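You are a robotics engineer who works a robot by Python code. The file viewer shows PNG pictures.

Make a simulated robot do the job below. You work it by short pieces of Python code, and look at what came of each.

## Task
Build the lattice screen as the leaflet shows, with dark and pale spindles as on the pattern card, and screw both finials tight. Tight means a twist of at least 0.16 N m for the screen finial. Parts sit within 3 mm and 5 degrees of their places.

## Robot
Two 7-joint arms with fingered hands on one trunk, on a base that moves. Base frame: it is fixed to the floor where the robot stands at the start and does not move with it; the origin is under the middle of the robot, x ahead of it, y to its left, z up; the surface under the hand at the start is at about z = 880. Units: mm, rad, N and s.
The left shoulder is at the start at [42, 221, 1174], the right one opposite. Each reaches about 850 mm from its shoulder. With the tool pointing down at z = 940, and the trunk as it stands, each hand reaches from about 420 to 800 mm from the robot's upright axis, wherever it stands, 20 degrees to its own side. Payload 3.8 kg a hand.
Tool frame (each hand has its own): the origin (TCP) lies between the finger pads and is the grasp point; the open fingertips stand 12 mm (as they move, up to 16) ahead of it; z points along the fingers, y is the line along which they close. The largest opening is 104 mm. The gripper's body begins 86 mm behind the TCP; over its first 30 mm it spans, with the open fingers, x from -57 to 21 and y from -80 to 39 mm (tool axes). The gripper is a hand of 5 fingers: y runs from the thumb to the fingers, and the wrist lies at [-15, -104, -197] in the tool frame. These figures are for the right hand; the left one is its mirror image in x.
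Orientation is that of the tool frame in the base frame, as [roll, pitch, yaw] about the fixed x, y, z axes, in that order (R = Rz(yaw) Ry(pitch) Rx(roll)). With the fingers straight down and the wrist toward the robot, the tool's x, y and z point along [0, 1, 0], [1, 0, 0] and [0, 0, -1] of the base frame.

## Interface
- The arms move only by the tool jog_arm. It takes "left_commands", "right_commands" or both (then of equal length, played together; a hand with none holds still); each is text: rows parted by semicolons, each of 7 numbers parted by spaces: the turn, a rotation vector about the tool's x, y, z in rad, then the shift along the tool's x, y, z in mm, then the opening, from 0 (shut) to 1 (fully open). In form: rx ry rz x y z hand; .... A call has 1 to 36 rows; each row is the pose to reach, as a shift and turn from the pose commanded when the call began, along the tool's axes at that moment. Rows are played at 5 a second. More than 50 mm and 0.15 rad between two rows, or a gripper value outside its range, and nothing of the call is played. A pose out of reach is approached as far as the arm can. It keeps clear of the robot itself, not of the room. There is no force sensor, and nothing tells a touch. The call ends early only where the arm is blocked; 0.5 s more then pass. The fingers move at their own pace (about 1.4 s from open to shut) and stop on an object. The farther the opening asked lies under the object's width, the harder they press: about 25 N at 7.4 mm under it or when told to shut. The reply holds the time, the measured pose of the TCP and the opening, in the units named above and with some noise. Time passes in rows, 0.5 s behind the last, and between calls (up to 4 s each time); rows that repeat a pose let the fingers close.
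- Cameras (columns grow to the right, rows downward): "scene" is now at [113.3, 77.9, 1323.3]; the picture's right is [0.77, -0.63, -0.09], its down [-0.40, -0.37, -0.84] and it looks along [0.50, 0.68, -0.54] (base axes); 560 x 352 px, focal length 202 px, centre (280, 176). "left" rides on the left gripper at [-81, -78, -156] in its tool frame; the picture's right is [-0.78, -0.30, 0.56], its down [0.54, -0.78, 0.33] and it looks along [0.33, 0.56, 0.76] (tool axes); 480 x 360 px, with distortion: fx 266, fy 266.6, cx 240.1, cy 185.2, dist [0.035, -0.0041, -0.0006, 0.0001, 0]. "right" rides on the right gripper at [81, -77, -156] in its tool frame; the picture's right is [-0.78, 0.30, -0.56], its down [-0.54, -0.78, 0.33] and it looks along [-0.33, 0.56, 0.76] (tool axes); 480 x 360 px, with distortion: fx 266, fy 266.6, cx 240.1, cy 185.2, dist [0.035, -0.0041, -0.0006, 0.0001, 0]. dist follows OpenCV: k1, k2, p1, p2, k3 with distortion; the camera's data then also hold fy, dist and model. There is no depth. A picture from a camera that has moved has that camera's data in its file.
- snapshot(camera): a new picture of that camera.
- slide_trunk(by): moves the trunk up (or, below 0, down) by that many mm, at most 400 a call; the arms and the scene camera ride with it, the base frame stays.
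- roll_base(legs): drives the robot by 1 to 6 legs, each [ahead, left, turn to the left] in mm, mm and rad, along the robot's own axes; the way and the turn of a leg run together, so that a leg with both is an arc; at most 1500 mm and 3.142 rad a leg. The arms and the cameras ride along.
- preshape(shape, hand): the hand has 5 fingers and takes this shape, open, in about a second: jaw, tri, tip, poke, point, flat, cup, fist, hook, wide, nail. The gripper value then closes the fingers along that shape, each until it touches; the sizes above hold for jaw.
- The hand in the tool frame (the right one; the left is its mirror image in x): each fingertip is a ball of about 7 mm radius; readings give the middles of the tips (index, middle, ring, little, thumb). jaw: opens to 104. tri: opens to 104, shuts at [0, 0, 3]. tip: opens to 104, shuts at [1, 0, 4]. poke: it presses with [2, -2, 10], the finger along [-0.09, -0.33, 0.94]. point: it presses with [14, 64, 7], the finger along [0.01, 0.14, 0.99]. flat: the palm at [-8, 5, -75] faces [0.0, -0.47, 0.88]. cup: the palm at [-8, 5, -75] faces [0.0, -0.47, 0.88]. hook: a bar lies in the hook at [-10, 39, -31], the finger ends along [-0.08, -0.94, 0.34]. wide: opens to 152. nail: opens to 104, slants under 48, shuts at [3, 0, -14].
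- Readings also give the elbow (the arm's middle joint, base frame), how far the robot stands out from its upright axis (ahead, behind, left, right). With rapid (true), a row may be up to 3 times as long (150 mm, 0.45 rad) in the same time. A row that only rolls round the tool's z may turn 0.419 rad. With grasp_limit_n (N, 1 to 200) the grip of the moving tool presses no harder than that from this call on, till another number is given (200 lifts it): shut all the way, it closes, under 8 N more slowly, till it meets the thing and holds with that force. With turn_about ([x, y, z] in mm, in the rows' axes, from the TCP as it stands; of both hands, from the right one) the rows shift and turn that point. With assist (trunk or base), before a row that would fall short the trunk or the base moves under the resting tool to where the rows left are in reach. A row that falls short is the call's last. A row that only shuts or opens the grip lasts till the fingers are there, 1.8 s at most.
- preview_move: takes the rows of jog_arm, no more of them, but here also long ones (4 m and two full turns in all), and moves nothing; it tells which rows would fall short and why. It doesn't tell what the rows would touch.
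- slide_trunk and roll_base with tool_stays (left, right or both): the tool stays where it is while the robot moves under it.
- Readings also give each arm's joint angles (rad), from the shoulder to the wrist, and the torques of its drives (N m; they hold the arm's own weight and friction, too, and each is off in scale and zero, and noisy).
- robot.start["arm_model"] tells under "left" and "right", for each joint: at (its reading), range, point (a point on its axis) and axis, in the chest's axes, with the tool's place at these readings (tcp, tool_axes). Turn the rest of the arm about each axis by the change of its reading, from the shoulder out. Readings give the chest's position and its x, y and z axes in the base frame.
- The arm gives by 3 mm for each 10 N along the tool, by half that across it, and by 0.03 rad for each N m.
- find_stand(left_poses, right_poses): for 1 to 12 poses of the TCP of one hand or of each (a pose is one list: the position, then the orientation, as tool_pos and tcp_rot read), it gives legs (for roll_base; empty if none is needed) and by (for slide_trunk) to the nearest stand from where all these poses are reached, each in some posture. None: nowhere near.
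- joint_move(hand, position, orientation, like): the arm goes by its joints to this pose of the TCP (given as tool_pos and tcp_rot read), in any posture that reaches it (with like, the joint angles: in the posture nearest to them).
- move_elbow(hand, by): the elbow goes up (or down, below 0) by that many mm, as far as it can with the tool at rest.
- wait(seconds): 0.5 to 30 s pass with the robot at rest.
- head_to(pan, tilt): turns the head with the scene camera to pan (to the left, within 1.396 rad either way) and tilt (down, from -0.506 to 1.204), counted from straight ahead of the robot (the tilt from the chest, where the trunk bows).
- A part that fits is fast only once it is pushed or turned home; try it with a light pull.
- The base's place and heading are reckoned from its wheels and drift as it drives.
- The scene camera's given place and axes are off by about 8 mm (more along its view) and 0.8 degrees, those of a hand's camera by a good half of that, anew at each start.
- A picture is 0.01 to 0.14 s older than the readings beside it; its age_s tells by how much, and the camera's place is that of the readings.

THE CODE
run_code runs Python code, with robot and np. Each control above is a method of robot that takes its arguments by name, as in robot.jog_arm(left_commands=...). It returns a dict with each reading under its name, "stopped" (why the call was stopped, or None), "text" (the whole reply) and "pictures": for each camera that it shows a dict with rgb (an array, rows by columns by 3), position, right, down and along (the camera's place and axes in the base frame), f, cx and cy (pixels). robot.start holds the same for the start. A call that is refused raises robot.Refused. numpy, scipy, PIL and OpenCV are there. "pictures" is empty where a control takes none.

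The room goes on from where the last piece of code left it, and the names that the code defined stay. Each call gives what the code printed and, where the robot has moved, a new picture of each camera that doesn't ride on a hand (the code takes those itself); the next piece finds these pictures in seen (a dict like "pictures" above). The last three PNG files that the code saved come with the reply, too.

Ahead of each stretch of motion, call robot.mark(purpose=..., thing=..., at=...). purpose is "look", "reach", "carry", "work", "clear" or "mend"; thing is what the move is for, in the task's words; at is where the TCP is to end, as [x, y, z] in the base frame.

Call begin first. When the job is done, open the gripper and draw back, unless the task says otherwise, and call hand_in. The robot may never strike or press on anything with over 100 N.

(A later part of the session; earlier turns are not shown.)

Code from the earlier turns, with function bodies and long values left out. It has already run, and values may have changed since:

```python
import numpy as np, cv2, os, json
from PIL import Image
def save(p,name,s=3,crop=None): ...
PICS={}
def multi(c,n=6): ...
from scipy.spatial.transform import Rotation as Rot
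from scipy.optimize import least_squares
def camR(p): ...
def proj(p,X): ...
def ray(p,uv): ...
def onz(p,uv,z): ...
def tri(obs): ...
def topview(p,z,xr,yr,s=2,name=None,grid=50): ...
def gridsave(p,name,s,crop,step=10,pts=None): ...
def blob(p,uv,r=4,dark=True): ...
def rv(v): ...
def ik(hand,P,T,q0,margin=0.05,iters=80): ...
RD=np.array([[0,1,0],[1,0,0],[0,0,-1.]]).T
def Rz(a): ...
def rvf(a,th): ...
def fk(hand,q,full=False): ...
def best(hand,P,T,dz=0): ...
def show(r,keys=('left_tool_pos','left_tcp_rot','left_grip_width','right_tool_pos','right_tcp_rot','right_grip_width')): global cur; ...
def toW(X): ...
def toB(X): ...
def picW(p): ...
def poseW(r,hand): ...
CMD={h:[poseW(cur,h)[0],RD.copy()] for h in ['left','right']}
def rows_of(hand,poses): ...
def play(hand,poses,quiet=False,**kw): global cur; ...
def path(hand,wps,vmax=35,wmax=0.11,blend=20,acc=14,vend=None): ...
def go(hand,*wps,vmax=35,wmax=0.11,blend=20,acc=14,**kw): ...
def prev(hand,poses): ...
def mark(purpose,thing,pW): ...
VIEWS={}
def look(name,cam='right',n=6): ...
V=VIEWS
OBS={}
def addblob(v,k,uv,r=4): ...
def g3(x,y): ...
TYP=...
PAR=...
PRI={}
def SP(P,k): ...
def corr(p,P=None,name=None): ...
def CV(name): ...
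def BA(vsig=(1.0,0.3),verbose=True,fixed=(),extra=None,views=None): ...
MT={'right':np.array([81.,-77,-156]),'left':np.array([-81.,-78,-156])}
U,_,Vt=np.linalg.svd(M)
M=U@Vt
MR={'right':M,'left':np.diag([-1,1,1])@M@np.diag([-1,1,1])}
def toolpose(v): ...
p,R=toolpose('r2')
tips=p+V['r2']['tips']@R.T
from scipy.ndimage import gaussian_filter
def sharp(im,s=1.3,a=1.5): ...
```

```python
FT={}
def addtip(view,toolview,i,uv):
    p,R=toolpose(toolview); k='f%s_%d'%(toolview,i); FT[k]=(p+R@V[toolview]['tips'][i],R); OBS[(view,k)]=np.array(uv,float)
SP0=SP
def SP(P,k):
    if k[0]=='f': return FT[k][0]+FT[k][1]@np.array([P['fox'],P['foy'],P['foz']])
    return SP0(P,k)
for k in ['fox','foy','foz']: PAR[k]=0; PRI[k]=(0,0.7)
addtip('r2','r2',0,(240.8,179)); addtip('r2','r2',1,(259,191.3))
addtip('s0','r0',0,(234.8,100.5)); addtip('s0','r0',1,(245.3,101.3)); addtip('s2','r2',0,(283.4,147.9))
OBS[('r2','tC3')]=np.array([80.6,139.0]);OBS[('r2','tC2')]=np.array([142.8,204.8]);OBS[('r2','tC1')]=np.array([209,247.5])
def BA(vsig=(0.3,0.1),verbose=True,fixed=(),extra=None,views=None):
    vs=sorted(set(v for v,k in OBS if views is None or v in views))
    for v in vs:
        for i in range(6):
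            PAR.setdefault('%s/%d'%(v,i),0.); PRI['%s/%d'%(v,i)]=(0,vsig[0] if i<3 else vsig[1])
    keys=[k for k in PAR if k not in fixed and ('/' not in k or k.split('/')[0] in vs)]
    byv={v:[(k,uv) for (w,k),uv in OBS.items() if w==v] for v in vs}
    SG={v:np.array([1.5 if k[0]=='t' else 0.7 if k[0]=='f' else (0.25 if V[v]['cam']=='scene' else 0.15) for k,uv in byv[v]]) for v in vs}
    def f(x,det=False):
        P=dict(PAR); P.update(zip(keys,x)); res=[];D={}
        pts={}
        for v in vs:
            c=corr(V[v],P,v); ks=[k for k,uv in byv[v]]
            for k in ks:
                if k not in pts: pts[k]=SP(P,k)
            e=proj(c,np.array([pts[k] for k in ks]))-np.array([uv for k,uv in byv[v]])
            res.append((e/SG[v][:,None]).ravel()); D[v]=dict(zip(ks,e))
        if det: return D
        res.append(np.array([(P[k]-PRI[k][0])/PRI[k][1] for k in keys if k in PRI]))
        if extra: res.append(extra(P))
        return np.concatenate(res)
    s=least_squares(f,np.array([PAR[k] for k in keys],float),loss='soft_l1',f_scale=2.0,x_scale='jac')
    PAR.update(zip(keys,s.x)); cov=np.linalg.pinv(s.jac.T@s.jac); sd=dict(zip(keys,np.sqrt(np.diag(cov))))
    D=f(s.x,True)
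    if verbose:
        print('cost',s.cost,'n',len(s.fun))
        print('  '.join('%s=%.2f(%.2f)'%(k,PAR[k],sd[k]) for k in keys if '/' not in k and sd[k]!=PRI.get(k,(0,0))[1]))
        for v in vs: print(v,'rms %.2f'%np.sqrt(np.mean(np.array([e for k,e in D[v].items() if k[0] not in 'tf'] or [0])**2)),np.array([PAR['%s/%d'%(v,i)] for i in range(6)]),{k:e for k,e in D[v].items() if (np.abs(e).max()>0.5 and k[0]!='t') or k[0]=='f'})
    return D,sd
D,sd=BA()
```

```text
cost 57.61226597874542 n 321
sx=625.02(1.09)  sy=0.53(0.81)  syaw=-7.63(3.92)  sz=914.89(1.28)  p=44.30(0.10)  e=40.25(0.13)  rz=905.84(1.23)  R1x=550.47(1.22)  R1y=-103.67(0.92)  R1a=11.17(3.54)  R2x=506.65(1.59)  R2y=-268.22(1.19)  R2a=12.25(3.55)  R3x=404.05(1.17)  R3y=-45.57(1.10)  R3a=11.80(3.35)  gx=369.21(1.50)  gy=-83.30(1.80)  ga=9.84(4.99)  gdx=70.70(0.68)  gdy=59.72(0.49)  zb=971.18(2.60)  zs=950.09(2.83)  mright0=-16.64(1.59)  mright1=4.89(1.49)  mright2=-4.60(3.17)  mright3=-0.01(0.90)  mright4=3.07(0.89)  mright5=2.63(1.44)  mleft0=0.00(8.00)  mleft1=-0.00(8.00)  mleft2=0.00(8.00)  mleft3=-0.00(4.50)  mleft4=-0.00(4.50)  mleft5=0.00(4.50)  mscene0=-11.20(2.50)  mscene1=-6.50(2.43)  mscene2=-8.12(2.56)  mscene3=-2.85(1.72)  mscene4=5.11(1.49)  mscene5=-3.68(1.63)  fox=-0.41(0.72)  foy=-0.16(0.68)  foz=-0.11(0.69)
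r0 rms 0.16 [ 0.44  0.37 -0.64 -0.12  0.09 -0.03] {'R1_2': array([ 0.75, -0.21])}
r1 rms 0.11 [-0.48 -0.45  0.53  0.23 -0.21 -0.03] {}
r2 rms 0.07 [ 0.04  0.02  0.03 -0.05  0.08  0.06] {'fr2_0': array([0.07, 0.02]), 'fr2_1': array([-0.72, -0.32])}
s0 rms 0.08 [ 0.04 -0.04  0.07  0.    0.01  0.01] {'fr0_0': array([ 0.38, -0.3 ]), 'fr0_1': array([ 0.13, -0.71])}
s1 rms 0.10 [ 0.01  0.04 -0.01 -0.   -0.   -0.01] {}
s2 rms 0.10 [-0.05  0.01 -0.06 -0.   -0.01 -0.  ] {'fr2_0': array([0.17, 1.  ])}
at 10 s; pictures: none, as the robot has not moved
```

```python
from scipy.ndimage import map_coordinates
SH={'bL':70.,'bR':17.5,'bc':9.,'tl':7.,'tr':3.0,'sL':50.,'sR':15.5,'sz':9.,'sc':9.,'z0':894.}
def profile(t,S):
    if t=='b':
        L,R=S['bL'],S['bR']; zz=np.linspace(L/2-R*0.94,L/2,12); half=[(-S['tl'],S['tr']),(-S['tl']+1.2,3.6),(-0.01,3.6),(0,S['bc']),(2.5,S['bc']),(7,5.5)]+[(z,np.sqrt(R*R-(z-L/2)**2)) for z in zz]
    else:
        L=S['sL']; half=[(-S['tl'],S['tr']),(-S['tl']+1.2,3.6),(-0.01,3.6),(0,S['sc']),(2,S['sc']),(S['sz'],S['sR']),(S['sz']+7,6.5),(L/2,6)]
    a=np.array(half); b=a[::-1][1:].copy(); b[:,0]=L-b[:,0]; return np.vstack([a,b])
def frame_of(ax):
    ax=ax/np.linalg.norm(ax); e1=np.cross([0,1.,0],ax); e1/=np.linalg.norm(e1); return np.stack([e1,np.cross(ax,e1),ax],1)
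PH=np.linspace(0,2*np.pi,48,endpoint=False)
def contour(t,S,Cl):
    """local points of outline curves; Cl: camera in the spindle's frame. returns pts, tangents, ids"""
    out=[];tg=[];ids=[]
    def circ(z,r,i,step=1):
        ph=PH[::step]; out.append(np.c_[r*np.cos(ph),r*np.sin(ph),np.full(len(ph),z)]); tg.append(np.c_[-np.sin(ph),np.cos(ph),0*ph]); ids.extend([i]*len(ph))
    if t=='b':
        L,R=S['bL'],S['bR']; c=np.array([0,0,L/2]); d=Cl-c; D=np.linalg.norm(d); d=d/D
        e1=np.cross([0,0,1.],d); e1/=np.linalg.norm(e1); e2=np.cross(d,e1)
        out.append(c+d*R*R/D+R*np.sqrt(1-R*R/D/D)*(np.outer(np.cos(PH),e1)+np.outer(np.sin(PH),e2))); tg.append(np.outer(-np.sin(PH),e1)+np.outer(np.cos(PH),e2)); ids.extend([0]*len(PH))
        circ(L,S['bc'],1); circ(0,S['bc'],2); circ(L+S['tl'],S['tr'],3,4)
    else:
        L=S['sL']; circ(L-S['sz'],S['sR'],0); circ(S['sz'],S['sR'],2); circ(L,S['sc'],1,2); circ(L+S['tl'],S['tr'],3,4)
    return np.vstack(out),np.vstack(tg),np.array(ids)
def visible(pts,Cl,prof,shr=0.35):
    d=Cl-pts; d/=np.linalg.norm(d,axis=1,keepdims=True); s=np.arange(1.0,80,0.7)
    Q=pts[:,None]+d[:,None]*s[None,:,None]; r=np.interp(Q[...,2],prof[:,0],prof[:,1],left=-1,right=-1)
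    return ~np.any(np.hypot(Q[...,0],Q[...,1])<r-shr,1)
def sp_proj(cam,t,S,base,ax):
    F=frame_of(ax); Cl=(cam['position']-base)@F; pts,tg,ids=contour(t,S,Cl)
    return proj(cam,base+pts@F.T),pts,tg,ids,Cl,F
def lin(im): return (im.astype(float)/255)**2.2
def edges(img,uv,n,rng=2.5,step=0.25):
    s=np.arange(-rng-0.75,rng+0.76,step); tn=np.c_[-n[:,1],n[:,0]]
    prof=0
    for o in (-0.7,0,0.7):
        Q=uv[:,None]+n[:,None]*s[None,:,None]+o*tn[:,None]
        prof=prof+np.stack([map_coordinates(img[...,c],[Q[...,1],Q[...,0]],order=3,prefilter=False,mode='nearest') for c in range(3)],-1)/3
    g=np.linalg.norm(prof[:,6:]-prof[:,:-6],axis=2); sc=s[3:-3]
    i=np.argmax(g*np.exp(-0.5*(sc/(rng*1.2))**2),1); 
    off=np.zeros(len(uv)); ok=np.zeros(len(uv),bool); mag=np.zeros(len(uv))
    for k,j in enumerate(i):
        while 0<j<len(sc)-1 and (g[k,j+1]>g[k,j] or g[k,j-1]>g[k,j]): j+=1 if g[k,j+1]>g[k,j-1] else -1
        if 0<j<len(sc)-1:
            a,b,c=g[k,j-1:j+2]; off[k]=sc[j]+step*0.5*(a-c)/(a-2*b+c-1e-9); ok[k]=True; mag[k]=b
    return off,mag,ok
from scipy.ndimage import spline_filter
def coef(v):
    if 'coef' not in v: v['coef']=np.stack([spline_filter(v['rgb'][...,c].astype(float),3,mode='nearest') for c in range(3)],-1)
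    return v['coef']
def sp_meas(vn,t,S,base,ax,rng=2.5,mask=None,thr=7,use=(0,1,2,3)):
    cam=CV(vn); uv,pts,tg,ids,Cl,F=sp_proj(cam,t,S,base,ax); prof=profile(t,S)
    vis=visible(pts,Cl,prof)&np.isin(ids,use)
    uv2=proj(cam,base+(pts+0.1*tg)@F.T); n=uv2-uv; n=np.c_[n[:,1],-n[:,0]]; n/=np.linalg.norm(n,axis=1,keepdims=True)
    H,W_=V[vn]['rgb'].shape[:2]; vis&=(uv[:,0]>4)&(uv[:,0]<W_-5)&(uv[:,1]>4)&(uv[:,1]<H-5)
    if mask is not None: vis&=~mask[np.clip(uv[:,1].round().astype(int),0,H-1),np.clip(uv[:,0].round().astype(int),0,W_-1)]
    # keep only true outline points: just outside them the ray misses this part of the body
    near=(pts[:,:2]@Cl[:2])/np.maximum(1e-6,np.linalg.norm(pts[:,:2],axis=1)*np.linalg.norm(Cl[:2]))
    if t=='b': vis&=~((ids==1)&(near>0.25))
    else: vis&=~((ids==1))
    vis&=~((ids==3)&(near<0.0))
    idx=np.where(vis)[0]
    if len(idx)==0: return dict(v=vn,idx=idx,tgt=np.zeros((0,2)),n=np.zeros((0,2)),w=np.zeros(0),ids=idx)
    off,mag,ok=edges(coef(V[vn]),uv[idx],n[idx],rng); ok&=mag>thr; idx=idx[ok]
    return dict(v=vn,idx=idx,tgt=uv[idx]+n[idx]*off[ok,None],n=n[idx],w=np.clip(mag[ok]/25,0.2,1)*np.where(ids[idx]==3,0.5,1),ids=ids[idx])
def sp_res(m,cam,t,S,base,ax):
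    uv=sp_proj(cam,t,S,base,ax)[0][m['idx']]; return ((uv-m['tgt'])*m['n']).sum(1)
def handmask(v,dil=3):
    im=v['rgb'].astype(float); g=im.mean(2); sat=im.max(2)-im.min(2)
    m=((g<62)&(sat<14))|((im[...,1]>im[...,0]+15))
    m=cv2.morphologyEx(m.astype(np.uint8),cv2.MORPH_OPEN,np.ones((13,13),np.uint8))
    return cv2.dilate(m,np.ones((2*dil+1,2*dil+1),np.uint8))>0
def sp_draw(vn,items,name,s=9,crop=None,S=None,meas=(),extra=None):
    S=S or SH; cam=CV(vn); P=[]
    for t,base,ax in items:
        uv,pts,tg,ids,Cl,F=sp_proj(cam,t,S,base,ax); P.append(uv[visible(pts,Cl,profile(t,S))])
    P=np.vstack(P)
    if crop is None:
        c=(P.min(0)+P.max(0))/2; crop=(int(c[0]-50),int(c[1]-45),int(c[0]+50),int(c[1]+45))
    o=gridsave(np.clip(255*(V[vn]['rgb']/255.)**0.75*1.1,0,255).astype(np.uint8),None,s,crop,10,P)
    def dot(q,col): cv2.circle(o,(int((q[0]-crop[0]+0.5)*s),int((q[1]-crop[1]+0.5)*s)),1,col,-1)
    for m in meas:
        for q in m['tgt']: dot(q,(255,0,0))
    if extra is not None:
        for q in np.reshape(extra,(-1,2)): dot(q,(0,255,0))
    if name: Image.fromarray(o).save(name)
    return o
UP=np.array([0,0,1.])
SPOS={k:np.r_[SP(PAR,'t'+k)[:2],SH['z0']] for k in TYP}; SAX={k:UP.copy() for k in TYP}
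sp_draw('r2',[(TYP[k][0],SPOS[k],UP) for k in ['C1','C2','C3','C4','B2','B1']],'a.png',5,(0,70,250,360))
sp_draw('s0',[(TYP[k][0],SPOS[k],UP) for k in TYP],'b.png',11,(195,165,335,255))
```

```text
at 10 s; pictures: a.png, b.png
```

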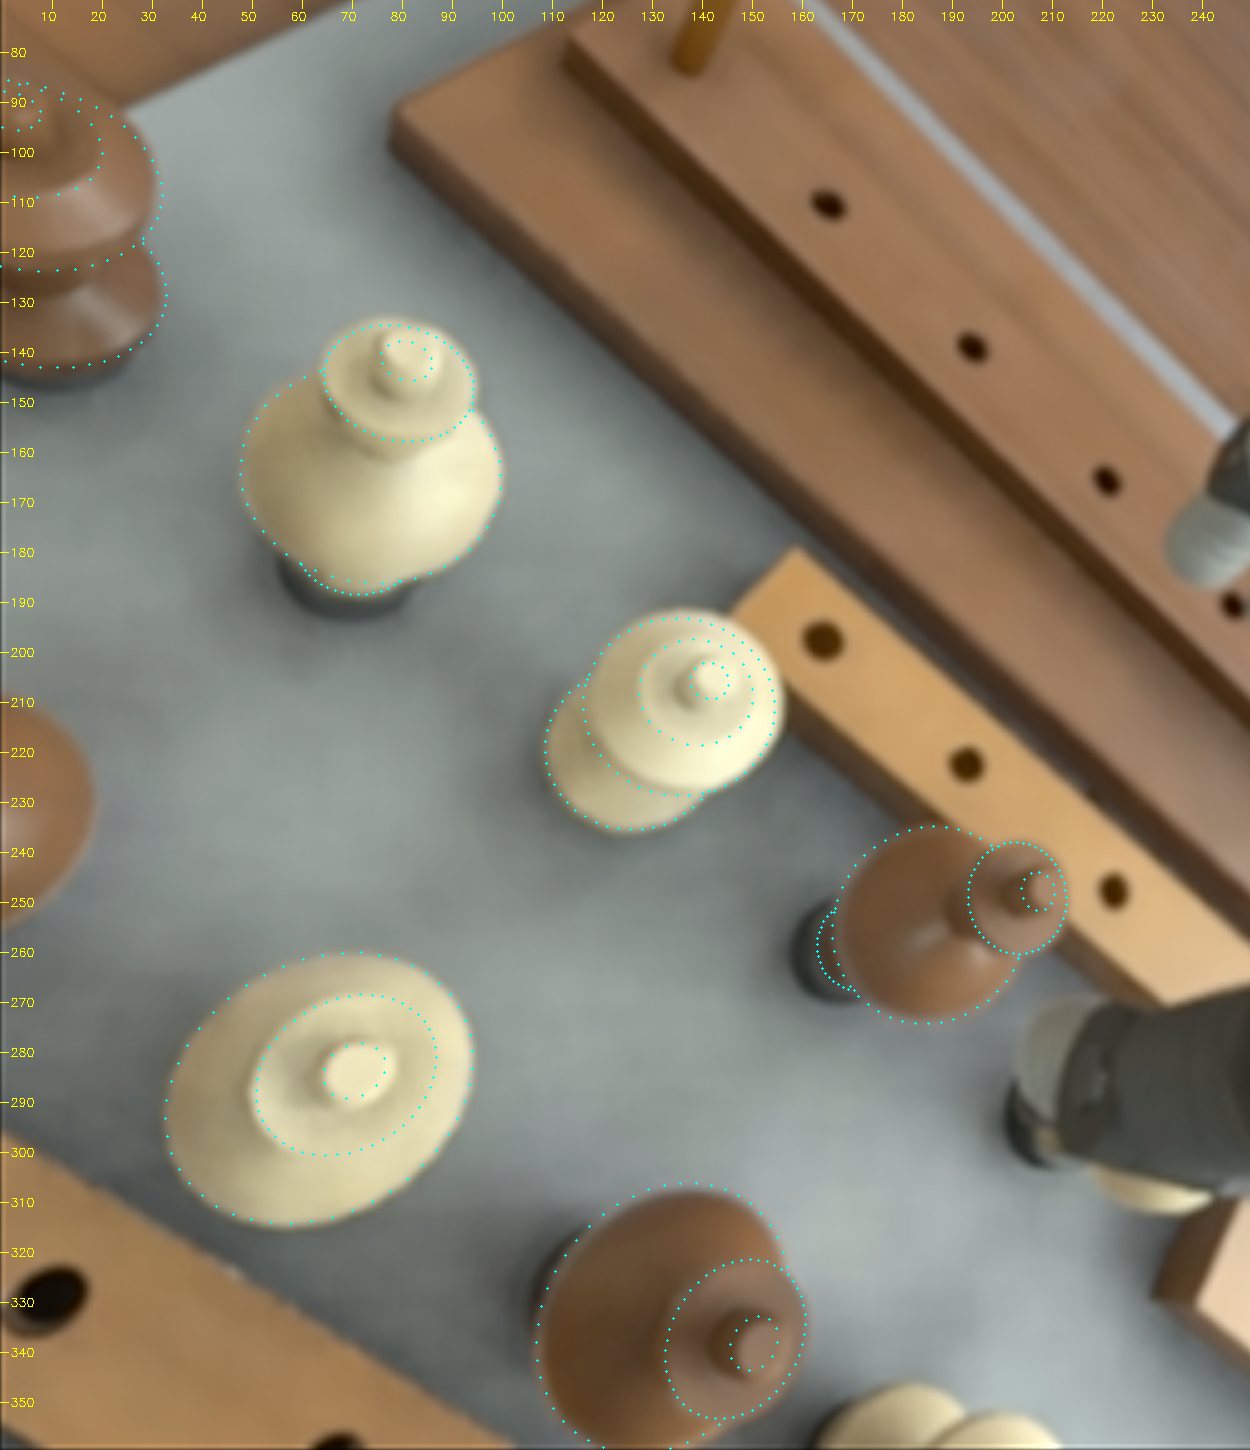

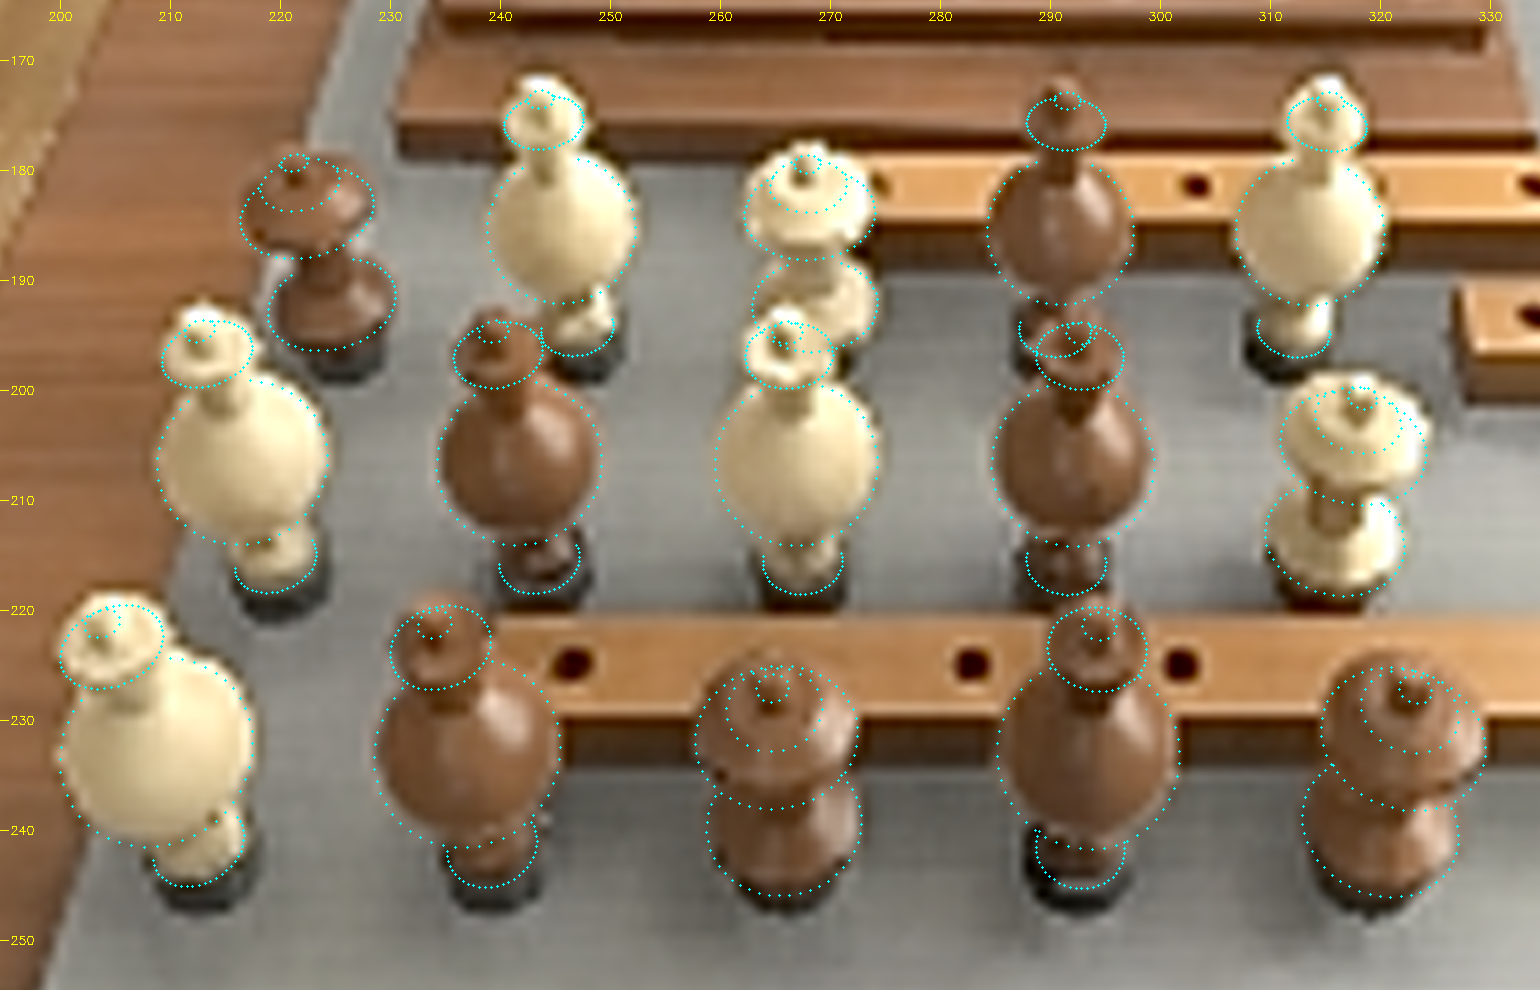

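```python
SEE={'r0':['A4','A3','A2','B4','B3','B2','B1','C4','C3','C2','C1'],'r1':['C4','C3','C2','C1','B3','B2','B1','B0'],'r2':['C3','C2','C1','B2','B1'],'s0':list(TYP),'s2':list(TYP)}
skeys=['bL','bR','bc','tl','sL','sR','sz','z0']; names=list(TYP)
SH['tl']=9
HM={v:(handmask(V[v]) if v[0]=='r' else None) for v in SEE}
for it in range(3):
    ms=[(k,sp_meas(v,TYP[k][0],SH,SPOS[k],UP,rng=2.0 if v[0]=='r' else 1.5,mask=HM[v],use=(0,1,2,3) if v[0]=='r' else (0,1,2))) for v in SEE for k in SEE[v]]
    cams={v:CV(v) for v in SEE}
    def f(x):
        S=dict(SH); S.update(zip(skeys,x[:8])); out=[]
        for k,m in ms:
            i=names.index(k); b=np.r_[x[8+2*i:10+2*i],S['z0']]
            out.append(sp_res(m,cams[m['v']],TYP[k][0],S,b,UP)*m['w']*(1 if m['v'][0]=='r' else 0.5))
        return np.concatenate(out)
    x0=np.r_[[SH[k] for k in skeys],np.array([SPOS[k][:2] for k in names]).ravel()]
    s=least_squares(f,x0,loss='cauchy',f_scale=0.25,x_scale='jac',max_nfev=12)
    SH.update(zip(skeys,s.x[:8]))
    for i,k in enumerate(names): SPOS[k]=np.r_[s.x[8+2*i:10+2*i],SH['z0']]
    print({k:round(float(v),2) for k,v in SH.items()},np.median(np.abs(s.fun)))
for row in 'ABC': print([SPOS[row+str(i)][:2] for i in range(5)])
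sp_draw('r2',[(TYP[k][0],SPOS[k],UP) for k in ['C1','C2','C3']],'a.png',8,(40,125,225,285),meas=[m for k,m in ms if m['v']=='r2'])
```

```text
{'bL': 71.11, 'bR': 17.3, 'bc': 9.06, 'tl': 9.32, 'tr': 3.0, 'sL': 52.29, 'sR': 15.38, 'sz': 8.75, 'sc': 9.0, 'z0': 896.32} 0.17281072108758952
{'bL': 70.92, 'bR': 17.28, 'bc': 9.08, 'tl': 9.26, 'tr': 3.0, 'sL': 54.33, 'sR': 15.21, 'sz': 9.1, 'sc': 9.0, 'z0': 896.75} 0.16004264065485724
{'bL': 70.86, 'bR': 17.28, 'bc': 9.08, 'tl': 9.33, 'tr': 3.0, 'sL': 54.51, 'sR': 15.2, 'sz': 9.19, 'sc': 9.0, 'z0': 896.83} 0.1581825397848931
[array([367.6 , -81.72]), array([368.13, -22.93]), array([367.85,  36.19]), array([367.68,  94.61]), array([366.61, 154.56])]
[array([439.18, -81.72]), array([438.47, -22.14]), array([438.28,  36.85]), array([437.07,  96.38]), array([436.92, 155.44])]
[array([509.73, -80.92]), array([508.72, -21.35]), array([508.48,  37.61]), array([507.79,  96.8 ]), array([506.52, 156.08])]
at 10 s; pictures: a.png
```

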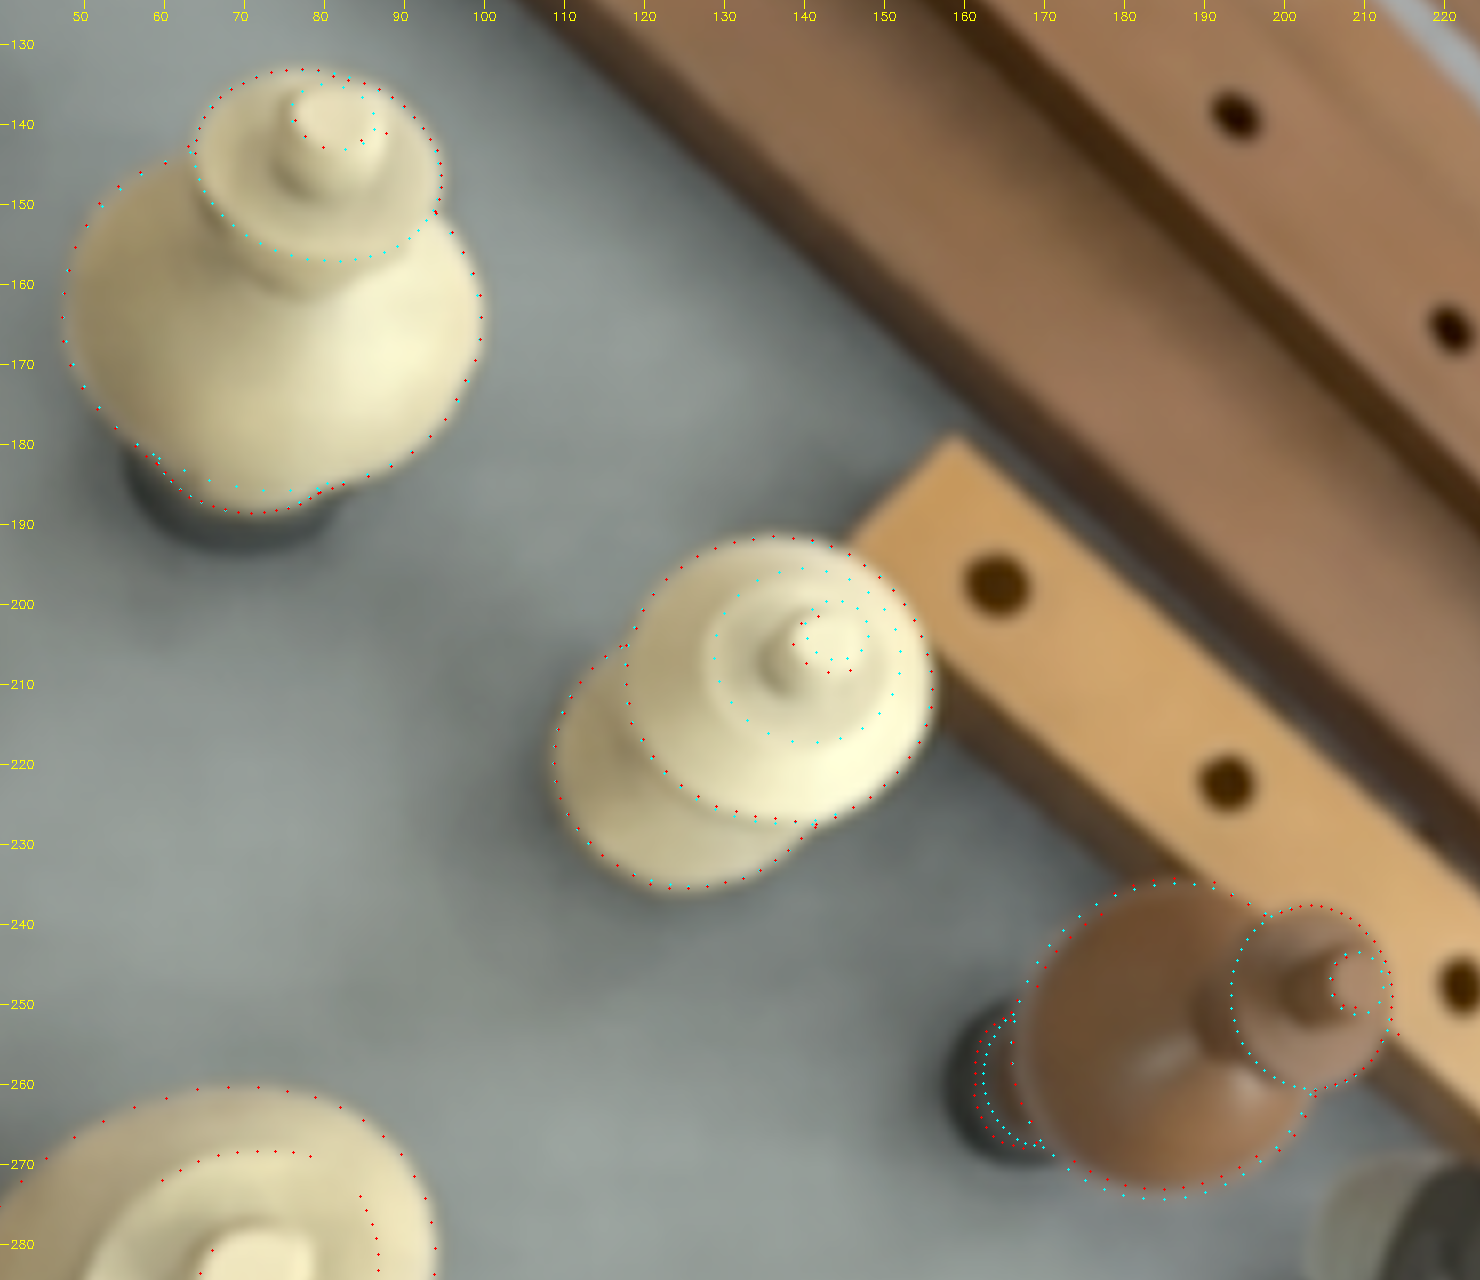

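```python
def tp(hand='right'):
    p=picW(robot.snapshot(camera=hand)['pictures'][hand]); p['cam']=hand; return toolpose(p)
def rerr(R,Rt): return Rot.from_matrix(R@Rt.T).as_rotvec()
ERRS=[]
def err(hand='right',pr=True):
    p,R=tp(hand); e=p-CMD[hand][0]; er=rerr(R,CMD[hand][1]); ERRS.append((hand,p,e,er,np.array(cur[hand+'_joint angles'])))
    if pr: print('true',p,'err',e,'rot',er*1000)
    return e,er
e,er=err()
RG=Rz(0.2)@RD
G=SPOS['C1']+[0,0,SH['bL']/2+3.3]
go('right',(G+[0,0,45]-e,RG,0.5),(G-e,RG,0.5),vmax=25,acc=10)
e,er=err(); print(G,cur['right_fingertips'])
look('r3')
p,R=toolpose('r3')
sp_draw('r3',[('b',SPOS['C1'],UP)],'a.png',8,(150,150,310,310),extra=proj(CV('r3'),p+V['r3']['tips']@R.T))
gridsave(VIEWS['r3'],'b.png',3,(0,0,480,360),20)
```

```text
true [ 517.6   -18.11 1013.13] err [-1.4  -1.11 -1.87] rot [-3.16 -2.52 -0.75]
t 11.6 right at [509.79 -22.49 936.8 ] err [-0.34 -2.24 -0.63] rot err mrad [-3.8  -1.38  1.2 ] w 51.8
true [509.03 -21.07 937.15] err [-1.09 -0.83 -0.27] rot [-4.18 -4.18  0.53]
[508.72 -21.35 935.56] [[9.5, 33.3, 4.3], [-9.5, 33.0, 4.5], [-23.9, -6.8, -54.4], [-36.8, -8.2, -61.3], [0.2, -33.7, 3.0]]
at 12 s; pictures: scene, a.png, b.png
```

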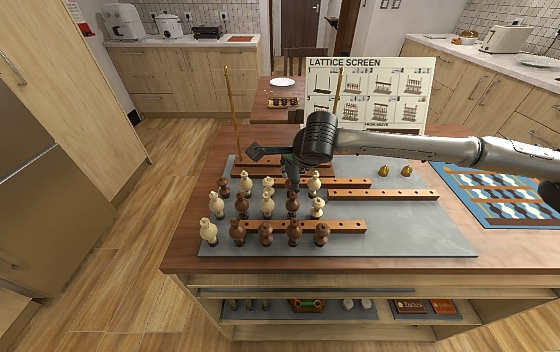

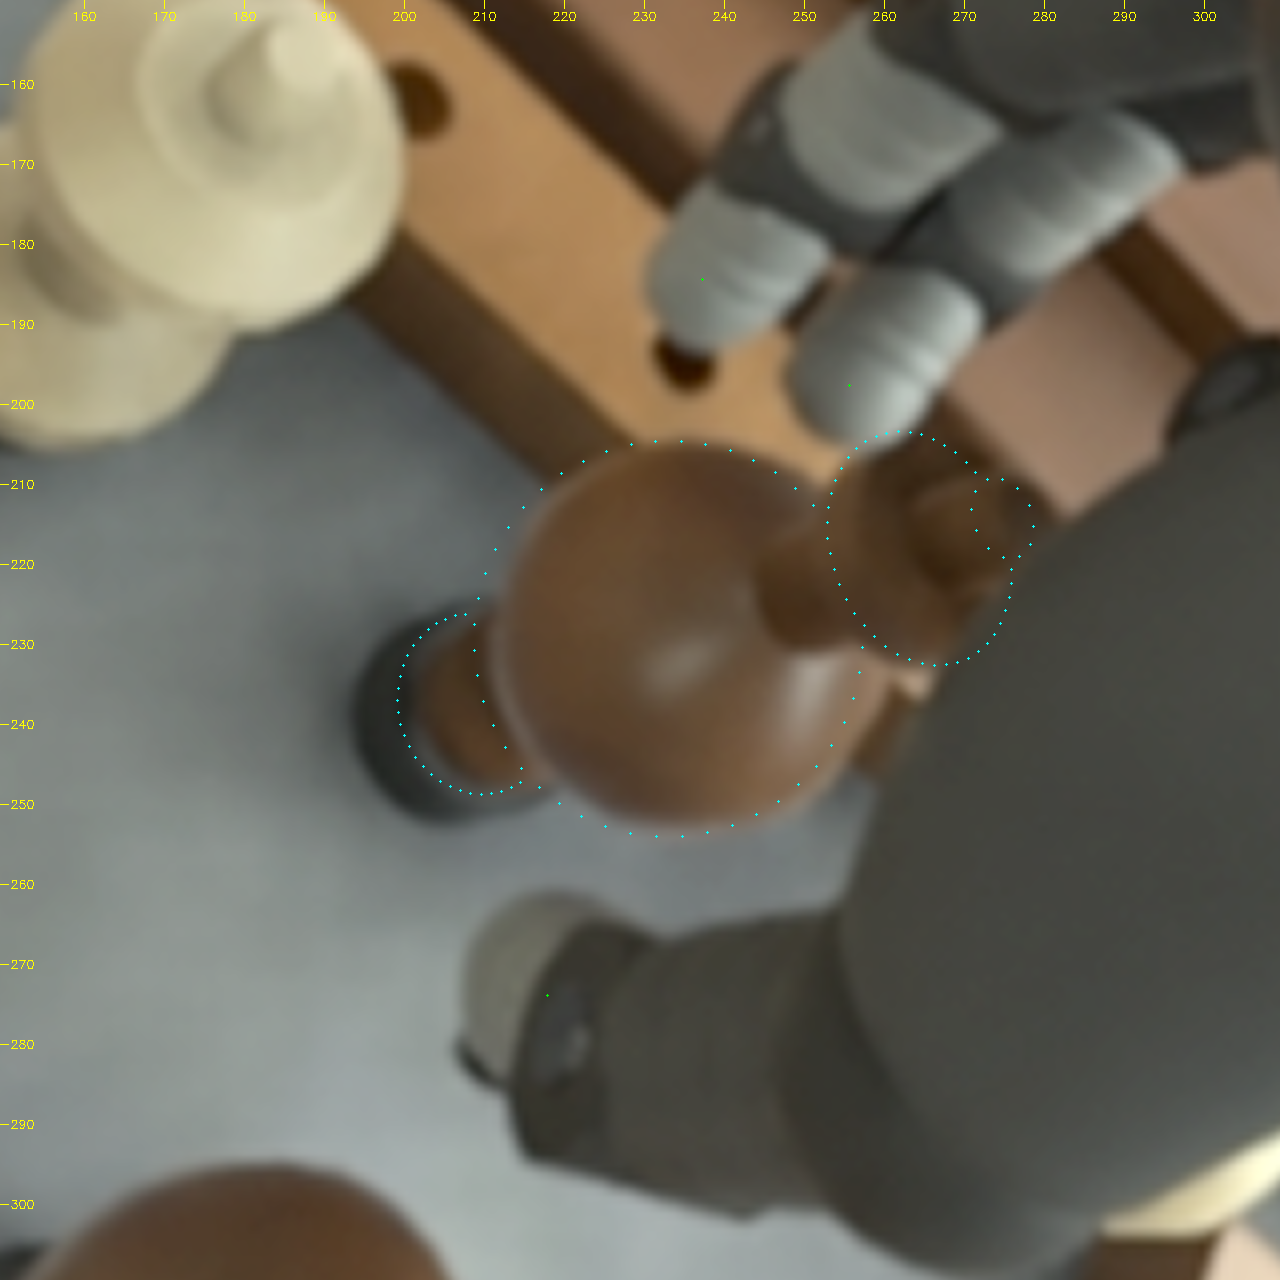

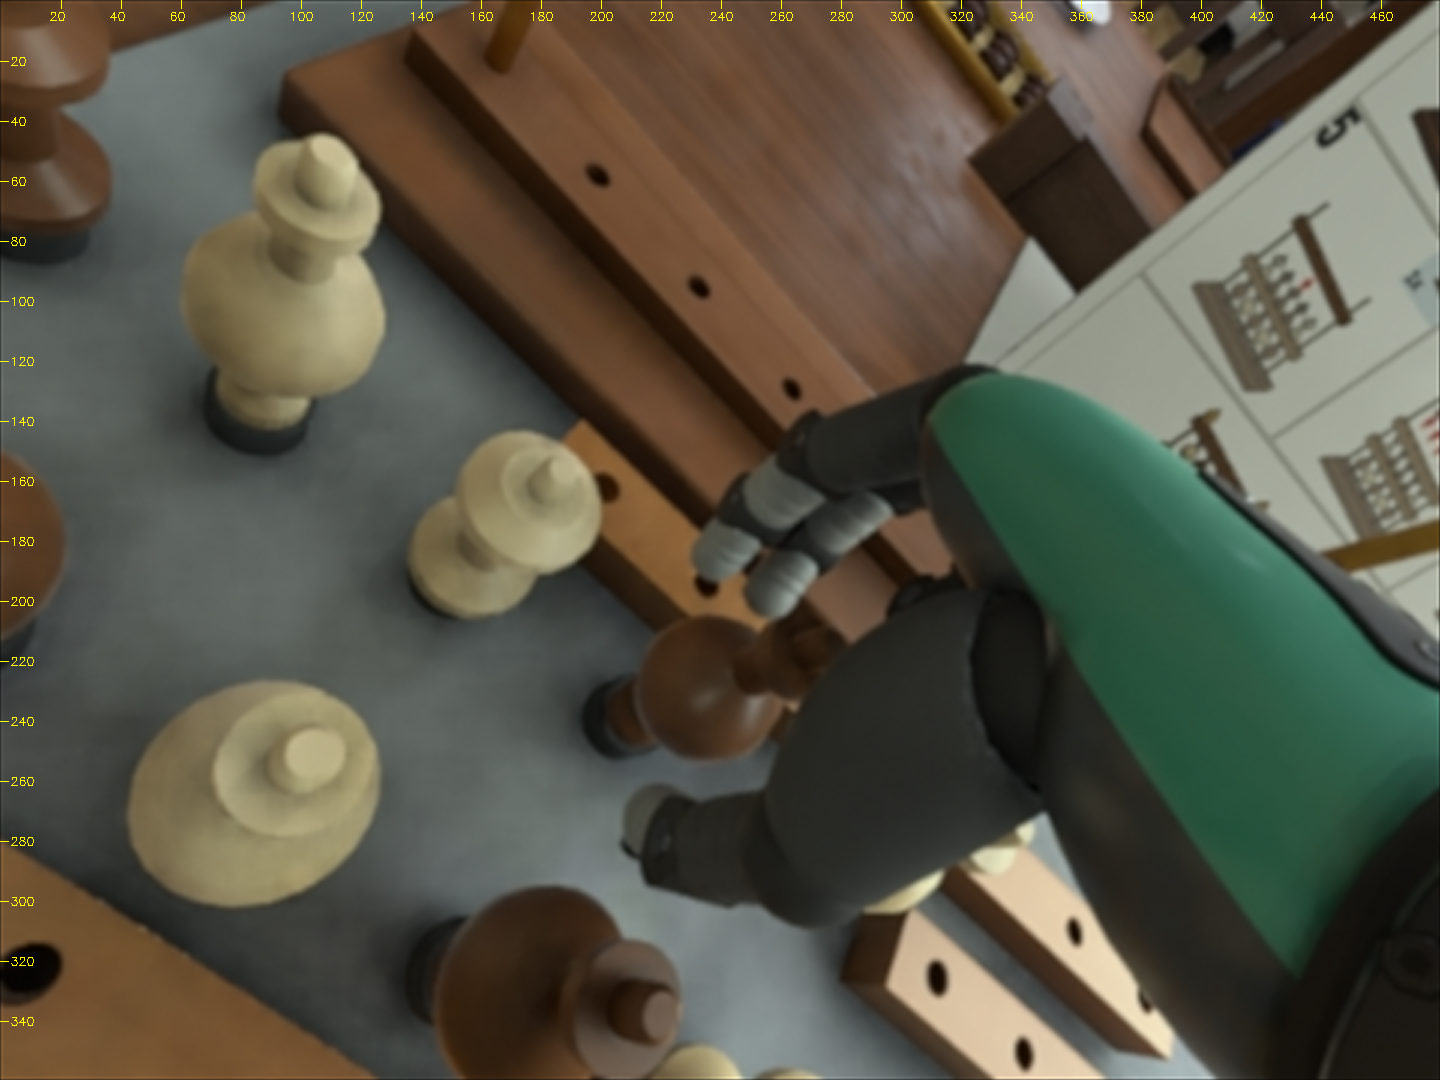

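```python
for k,a in [('H1',(597,175)),('H2',(699,287)),('H3',(792,389)),('R2_0',(937,977)),('R2_1',(1024,1053)),('R1_5',(1074,931))]:
    addblob('r3',k,g3(*a),7); print(k,OBS[('r3',k)]-proj(CV('r3'),SP(PAR,k)))
for k in [k for k in OBS if k[1][0]=='t']: del OBS[k]
for k in ['gx','gy','ga','gdx','gdy','zb','zs']: PAR.pop(k,None)
D,sd=BA((0.2,0.05))
D,sd=BA((3,1.0))
```

```text
H1 [ 1.7  -1.52]
H2 [ 1.89 -1.28]
H3 [ 2.15 -1.07]
R2_0 [2.99 0.58]
R2_1 [3.27 0.9 ]
R1_5 [2.92 0.27]
cost 133.59329478218444 n 295
sx=625.20(1.13)  sy=1.32(0.76)  syaw=-8.71(3.55)  sz=917.11(1.22)  p=43.76(0.08)  e=39.71(0.11)  rz=908.62(1.23)  R1x=551.21(1.29)  R1y=-101.27(0.85)  R1a=11.17(3.24)  R2x=507.72(1.64)  R2y=-263.81(1.03)  R2a=9.98(3.22)  R3x=406.64(1.25)  R3y=-43.62(1.01)  R3a=9.73(3.11)  mright0=-16.92(1.24)  mright1=7.47(1.40)  mright2=-3.97(2.79)  mright3=-0.96(0.90)  mright4=1.58(0.87)  mright5=5.84(1.46)  mleft0=-0.00(8.00)  mleft1=-0.00(8.00)  mleft2=0.00(8.00)  mleft3=-0.00(4.50)  mleft4=0.00(4.50)  mleft5=0.00(4.50)  mscene0=-11.63(2.26)  mscene1=-4.18(2.35)  mscene2=-7.45(2.32)  mscene3=-5.16(1.62)  mscene4=2.53(1.45)  mscene5=2.52(1.63)  fox=0.14(0.68)  foy=0.87(0.84)  foz=-0.25(0.71)
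r0 rms 0.19 [ 0.64  0.21 -0.37 -0.01  0.   -0.05] {'R1_2': array([ 0.73, -0.17])}
r1 rms 0.12 [-1.18 -0.64  0.24  0.06 -0.07  0.04] {}
r2 rms 0.27 [-0.55 -0.17 -0.1  -0.02 -0.02  0.46] {'H1': array([-0.09, -0.59]), 'fr2_0': array([0.03, 0.44]), 'fr2_1': array([-0.57,  0.22])}
r3 rms 0.15 [ 0.95  0.4   0.17 -0.03  0.09 -0.21] {}
s0 rms 0.09 [ 0.04 -0.02  0.05  0.    0.01  0.  ] {'fr0_0': array([ 0.11, -0.54]), 'fr0_1': array([ 0.04, -0.94])}
s1 rms 0.10 [ 0.    0.02 -0.01 -0.   -0.   -0.  ] {}
s2 rms 0.10 [-0.04  0.   -0.04 -0.   -0.01 -0.  ] {'fr2_0': array([0.34, 1.39])}
cost 28.03189049287091 n 295
sx=624.49(1.72)  sy=1.58(1.02)  syaw=-8.43(6.01)  sz=917.00(1.95)  p=44.03(0.24)  e=40.03(0.23)  rz=906.76(1.97)  R1x=550.79(1.57)  R1y=-102.27(1.19)  R1a=11.01(5.88)  R2x=506.90(1.95)  R2y=-265.79(1.94)  R2a=10.71(5.87)  R3x=404.90(1.31)  R3y=-44.27(1.28)  R3a=10.67(5.79)  mright0=-10.88(4.11)  mright1=7.01(2.95)  mright2=-1.97(4.74)  mright3=-1.31(1.12)  mright4=4.10(1.37)  mright5=3.27(1.73)  mleft0=0.00(8.00)  mleft1=-0.00(8.00)  mleft2=0.00(8.00)  mleft3=-0.00(4.50)  mleft4=-0.00(4.50)  mleft5=-0.00(4.50)  mscene0=-6.97(3.16)  mscene1=-7.37(4.61)  mscene2=-6.59(4.32)  mscene3=-3.23(2.53)  mscene4=6.28(1.70)  mscene5=-1.76(2.29)  fox=-0.07(0.69)  foy=0.02(0.69)  foz=-0.13(0.70)
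r0 rms 0.14 [-0.3   0.8  -2.23 -0.45 -0.06 -0.32] {'R1_2': array([ 0.71, -0.25])}
r1 rms 0.06 [-1.61  0.06  0.5   0.17 -0.4   0.19] {}
r2 rms 0.04 [-0.51 -0.91  0.48 -0.39  0.08  1.07] {'fr2_0': array([0.14, 0.14]), 'fr2_1': array([-0.68, -0.21])}
r3 rms 0.03 [ 1.22  0.6   0.33  0.56  0.34 -1.2 ] {}
s0 rms 0.07 [ 0.25  0.29  0.5  -0.13 -0.08  0.29] {'fr0_0': array([ 0.4 , -0.33]), 'fr0_1': array([ 0.17, -0.76])}
s1 rms 0.09 [-0.04  0.11  0.03  0.03  0.06 -0.11] {}
s2 rms 0.09 [-0.21 -0.09 -0.09  0.02  0.07 -0.23] {'fr2_0': array([0.33, 1.22])}
at 12 s; pictures: none, as the robot has not moved
```

```python
PRI['p']=(44,0.03);PRI['e']=(40,0.05)
SH.update(bL=70.3,bR=17.15,tl=9.2,sL=53.5,sR=15.1,sz=9.0)
for k in TYP:
    PAR[k+'x'],PAR[k+'y']=SPOS[k][:2]
PAR.update(zball=932.3,zcol=967.6,zs1=942,zs0=906)
SP1=SP
def SP(P,k):
    if k[0]=='c': # c<spindle><curve id>
        n=k[1:3]; z={('b','0'):'zball',('b','1'):'zcol',('s','0'):'zs1',('s','2'):'zs0'}[(TYP[n][0],k[3])]
        return np.array([P[n+'x'],P[n+'y'],P[z]])
    return SP1(P,k)
def curve_center(t,i): return {('b',0):SH['bL']/2,('b',1):SH['bL'],('b',2):0,('s',0):SH['sL']-SH['sz'],('s',2):SH['sz']}[(t,i)]
def circ_obs(vn,t,base,ax,i,mask=None,rng=2.5,minn=14):
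    cam=CV(vn); c3=base+ax*curve_center(t,i); c2=proj(cam,c3); b=base.copy(); sh=np.zeros(2)
    if not (8<c2[0]<V[vn]['rgb'].shape[1]-8 and 8<c2[1]<V[vn]['rgb'].shape[0]-8): return None
    dist=np.linalg.norm(c3-cam['position'])
    for it in range(3):
        m=sp_meas(vn,t,SH,b,ax,rng=rng if it==0 else 1.5,mask=mask,use=(i,))
        if len(m['idx'])<minn: return None
        uv=sp_proj(cam,t,SH,b,ax)[0][m['idx']]; cc=proj(cam,b+ax*curve_center(t,i)); sg=np.sign(((uv-cc)*m['n']).sum(1))
        r0=((m['tgt']-uv)*m['n']).sum(1)
        s=least_squares(lambda x:np.r_[(r0-m['n']@x[:2]-sg*x[2])*m['w'],x[2]*0.6],np.zeros(3),loss='cauchy',f_scale=0.2)
        cc=cc+s.x[:2]; b=cam['position']+ray(cam,cc)*dist-ax*curve_center(t,i)
    A=np.c_[m['n'],sg]*(m['w']*(np.abs(s.fun[:-1])<0.4))[:,None]; cov=np.linalg.inv(A.T@A+np.diag([1e-6,1e-6,0.4]))
    return cc,s.x[2],np.sqrt(np.linalg.eigvalsh(cov[:2,:2]).max())*0.4
SIG={}
STAND=set(TYP)
def add_spindles(vn,ks,rng=2.5,pr=False):
    mask=handmask(V[vn]) if V[vn]['cam']!='scene' else None
    for k in ks:
        t=TYP[k][0]
        for i in ((0,1) if t=='b' else (0,2)):
            if V[vn]['cam']=='scene' and i!=0: continue
            key='c%s%d'%(k,i); base=SP(PAR,key)-UP*curve_center(t,i)
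            o=circ_obs(vn,t,base,UP,i,mask,rng)
            if o is not None and o[2]<0.5:
                OBS[(vn,key)]=o[0]; SIG[(vn,key)]=np.hypot(0.2 if mask is not None else 0.3,o[2])
                if pr: print(vn,key,o[0]-proj(CV(vn),SP(PAR,key)),'%.2f %.2f'%(o[1],o[2]))
def BA(vsig=(2.0,0.8),verbose=True,fixed=(),extra=None,views=None,only=None):
    vs=sorted(set(v for v,k in OBS if views is None or v in views))
    for v in vs:
        for i in range(6):
            PAR.setdefault('%s/%d'%(v,i),0.); PRI['%s/%d'%(v,i)]=(0,vsig[0] if i<3 else vsig[1])
    keys=[k for k in PAR if k not in fixed and (('/' not in k and (only is None or k in only)) or ('/' in k and k.split('/')[0] in vs))]
    byv={v:[(k,uv) for (w,k),uv in OBS.items() if w==v] for v in vs}
    SG={v:np.array([SIG.get((v,k),0.7 if k[0]=='f' else (0.25 if V[v]['cam']=='scene' else 0.12)) for k,uv in byv[v]]) for v in vs}
    UV={v:np.array([uv for k,uv in byv[v]]) for v in vs}
    allk=sorted(set(k for v in vs for k,uv in byv[v])); IDX={v:[allk.index(k) for k,uv in byv[v]] for v in vs}
    pk=[i for i,k in enumerate(keys) if k in PRI]; pm=np.array([PRI[keys[i]][0] for i in pk]); ps=np.array([PRI[keys[i]][1] for i in pk])
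    def pts(P): return np.array([SP(P,k) for k in allk])
    def rv_(P,v,X): return (proj(corr(V[v],P,v),X[IDX[v]])-UV[v])
    off=np.r_[0,np.cumsum([2*len(byv[v]) for v in vs])]
    def f(x):
        P=dict(PAR); P.update(zip(keys,x)); X=pts(P)
        res=[(rv_(P,v,X)/SG[v][:,None]).ravel() for v in vs]+[(x[pk]-pm)/ps]
        if extra: res.append(extra(P))
        return np.concatenate(res)
    def jac(x):
        P=dict(PAR); P.update(zip(keys,x)); X=pts(P); f0=f(x); J=np.zeros((len(f0),len(x))); h=1e-3
        cams={v:corr(V[v],P,v) for v in vs}
        for j,k in enumerate(keys):
            P[k]+=h
            if '/' in k: vv=[k.split('/')[0]]; X1=X; cam=True
            elif k[0]=='m' and k[1:-1] in('right','left','scene'): vv=[v for v in vs if V[v]['cam']==k[1:-1]]; X1=X; cam=True
            else:
                X1=pts(P); ch=set(np.where(np.any(X1!=X,1))[0]); vv=[v for v in vs if ch&set(IDX[v])]; cam=False
            for v in vv:
                i=vs.index(v); c=corr(V[v],P,v) if cam else cams[v]
                J[off[i]:off[i+1],j]=(((proj(c,X1[IDX[v]])-UV[v])/SG[v][:,None]).ravel()-f0[off[i]:off[i+1]])/h
            if extra: J[off[-1]+len(pk):,j]=(extra(P)-f0[off[-1]+len(pk):])/h
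            P[k]-=h
        for r_,j in enumerate(pk): J[off[-1]+r_,j]=1/ps[r_]
        return J
    s=least_squares(f,np.array([PAR[k] for k in keys],float),jac=jac,loss='soft_l1',f_scale=2.0,x_scale='jac',max_nfev=30,ftol=1e-6)
    PAR.update(zip(keys,s.x)); cov=np.linalg.pinv(s.jac.T@s.jac); sd=dict(zip(keys,np.sqrt(np.diag(cov))))
    X=pts(PAR); D={v:dict(zip([k for k,uv in byv[v]],rv_(PAR,v,X))) for v in vs}
    if verbose:
        print('cost %.1f'%s.cost,'n',len(s.fun))
        if verbose!='v': print('  '.join('%s=%.2f(%.2f)'%(k,PAR[k],sd[k]) for k in keys if '/' not in k and abs(sd[k]-PRI.get(k,(0,0))[1])>1e-4 and k[:2] not in TYP))
        for v in vs: print(v,'n',len(D[v]),'rms %.2f'%np.sqrt(np.mean(np.array(list(D[v].values()))**2)),np.array([PAR['%s/%d'%(v,i)] for i in range(6)]),{k:e for k,e in D[v].items() if np.abs(e).max()>0.7})
    return D,sd
SEE['r3']=['C3','C2','C1','B2','B1']; del OBS[('r0','R1_2')]
for it in range(2):
    for v in SEE: add_spindles(v,SEE[v],3.0 if it==0 and v[0]=='r' else 1.8,pr=(v=='r3' and it==1))
    D,sd=BA(verbose=it==1)
for row in 'ABC': print([np.array([PAR[row+str(i)+'x'],PAR[row+str(i)+'y']]) for i in range(5)])
```

```text
r3 cC30 [ 0.04 -0.  ] 0.17 0.14
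r3 cC31 [ 0.14 -0.09] 0.03 0.23
r3 cC20 [-0.02 -0.17] 0.03 0.10
r3 cC22 [ 1.13 -1.41] 0.34 0.16
r3 cC10 [-0.23  0.35] 0.32 0.14
r3 cB20 [ 0.07 -0.03] 0.26 0.12
r3 cB21 [-0.13  0.16] -0.19 0.28
r3 cB10 [ 0.28 -0.16] -0.72 0.25
r3 cB11 [-0.34  0.25] -0.25 0.43
cost 76.5 n 465
sx=624.10(1.26)  sy=1.49(0.94)  syaw=-9.81(5.35)  sz=916.88(1.27)  p=44.00(0.03)  e=40.01(0.04)  rz=906.89(1.26)  R1x=550.30(1.29)  R1y=-102.21(0.82)  R1a=9.65(5.27)  R2x=506.25(1.74)  R2y=-265.63(0.86)  R2a=9.29(5.27)  R3x=404.57(1.23)  R3y=-44.11(1.07)  R3a=9.40(5.24)  mright0=-14.00(3.22)  mright1=5.81(2.23)  mright2=-1.65(4.16)  mright3=-1.04(1.02)  mright4=3.43(1.20)  mright5=3.42(1.62)  mscene0=-8.26(2.25)  mscene1=-6.95(4.09)  mscene2=-5.84(3.76)  mscene3=-3.52(2.30)  mscene4=5.81(1.34)  mscene5=-1.90(1.65)  fox=-0.10(0.69)  foy=0.02(0.68)  foz=-0.12(0.69)  zball=933.47(1.27)  zcol=968.18(1.27)  zs1=942.78(1.30)  zs0=906.70(1.37)
r0 n 37 rms 0.21 [-0.68 -0.67 -1.83 -0.57  0.05 -0.61] {'cA22': array([0.8 , 0.11]), 'cC42': array([ 0.63, -0.99])}
r1 n 31 rms 0.21 [-1.11  0.24  0.84  0.38 -0.56  0.34] {'cC40': array([0.02, 0.71]), 'cC42': array([-0.27, -1.11])}
r2 n 23 rms 0.21 [-0.   -0.67  0.76 -0.45 -0.04  1.19] {'cC10': array([0.67, 0.75])}
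r3 n 15 rms 0.17 [ 1.07  1.67 -0.3   0.57  0.56 -1.01] {}
s0 n 38 rms 0.16 [ 0.17  0.08  0.26 -0.06 -0.05  0.11] {'fr0_1': array([ 0.15, -0.75])}
s1 n 20 rms 0.09 [-0.12  0.06 -0.04  0.06  0.07 -0.13] {}
s2 n 36 rms 0.20 [-0.05  0.02 -0.04 -0.05  0.02 -0.01] {'fr2_0': array([0.35, 1.19])}
[array([369.  , -80.53]), array([368.86, -22.24]), array([368.68,  37.18]), array([368.32,  95.33]), array([367.59, 155.06])]
[array([439.67, -80.56]), array([438.99, -21.36]), array([438.52,  37.66]), array([438.12,  96.62]), array([437.52, 155.83])]
[array([509.7 , -79.51]), array([508.64, -20.48]), array([508.73,  38.35]), array([507.9 ,  97.33]), array([506.52, 155.83])]
at 12 s; pictures: none, as the robot has not moved
```

```python
def grip(hand,g,n=1,**kw):
    return play(hand,[(CMD[hand][0],CMD[hand][1],g)]*n,**kw)
r=grip('right',0.0,grasp_limit_n=12); print(r['right_fingertips'],r['right_joint torques'])
look('r4'); err()
for i in range(6): PAR['r4/%d'%i]=PAR['r3/%d'%i]
def sbase(k): return np.array([PAR[k+'x'],PAR[k+'y'],PAR['zball']-SH['bL']/2])
p,R=toolpose('r4')
a=sp_draw('r3',[('b',sbase('C1'),UP)],None,7,(180,170,290,290))
b=sp_draw('r4',[('b',sbase('C1'),UP)],None,7,(180,170,290,290),extra=proj(corr(V['r4']),p+V['r4']['tips']@R.T))
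Image.fromarray(np.hstack([a,b])).save('a.png')
print(V['r4']['position']-V['r3']['position'])
```

```text
t 13.3 right at [509.86 -22.61 937.  ] err [-0.27 -2.37 -0.43] rot err mrad [-3.8  -1.38  1.2 ] w 26.6
[[8.7, 18.4, 4.3], [-8.7, 19.0, 3.8], [-25.0, -6.6, -60.5], [-35.9, -9.3, -66.6], [0.6, -21.8, 3.3]] [14.01, 0.54, 8.81, 0.45, -0.68, -0.27, -0.16]
true [509.05 -21.22 937.4 ] err [-1.07 -0.97 -0.02] rot [-4.39 -4.58  0.33]
[-0.03 -0.1   0.2 ]
at 13 s; pictures: scene, a.png
```

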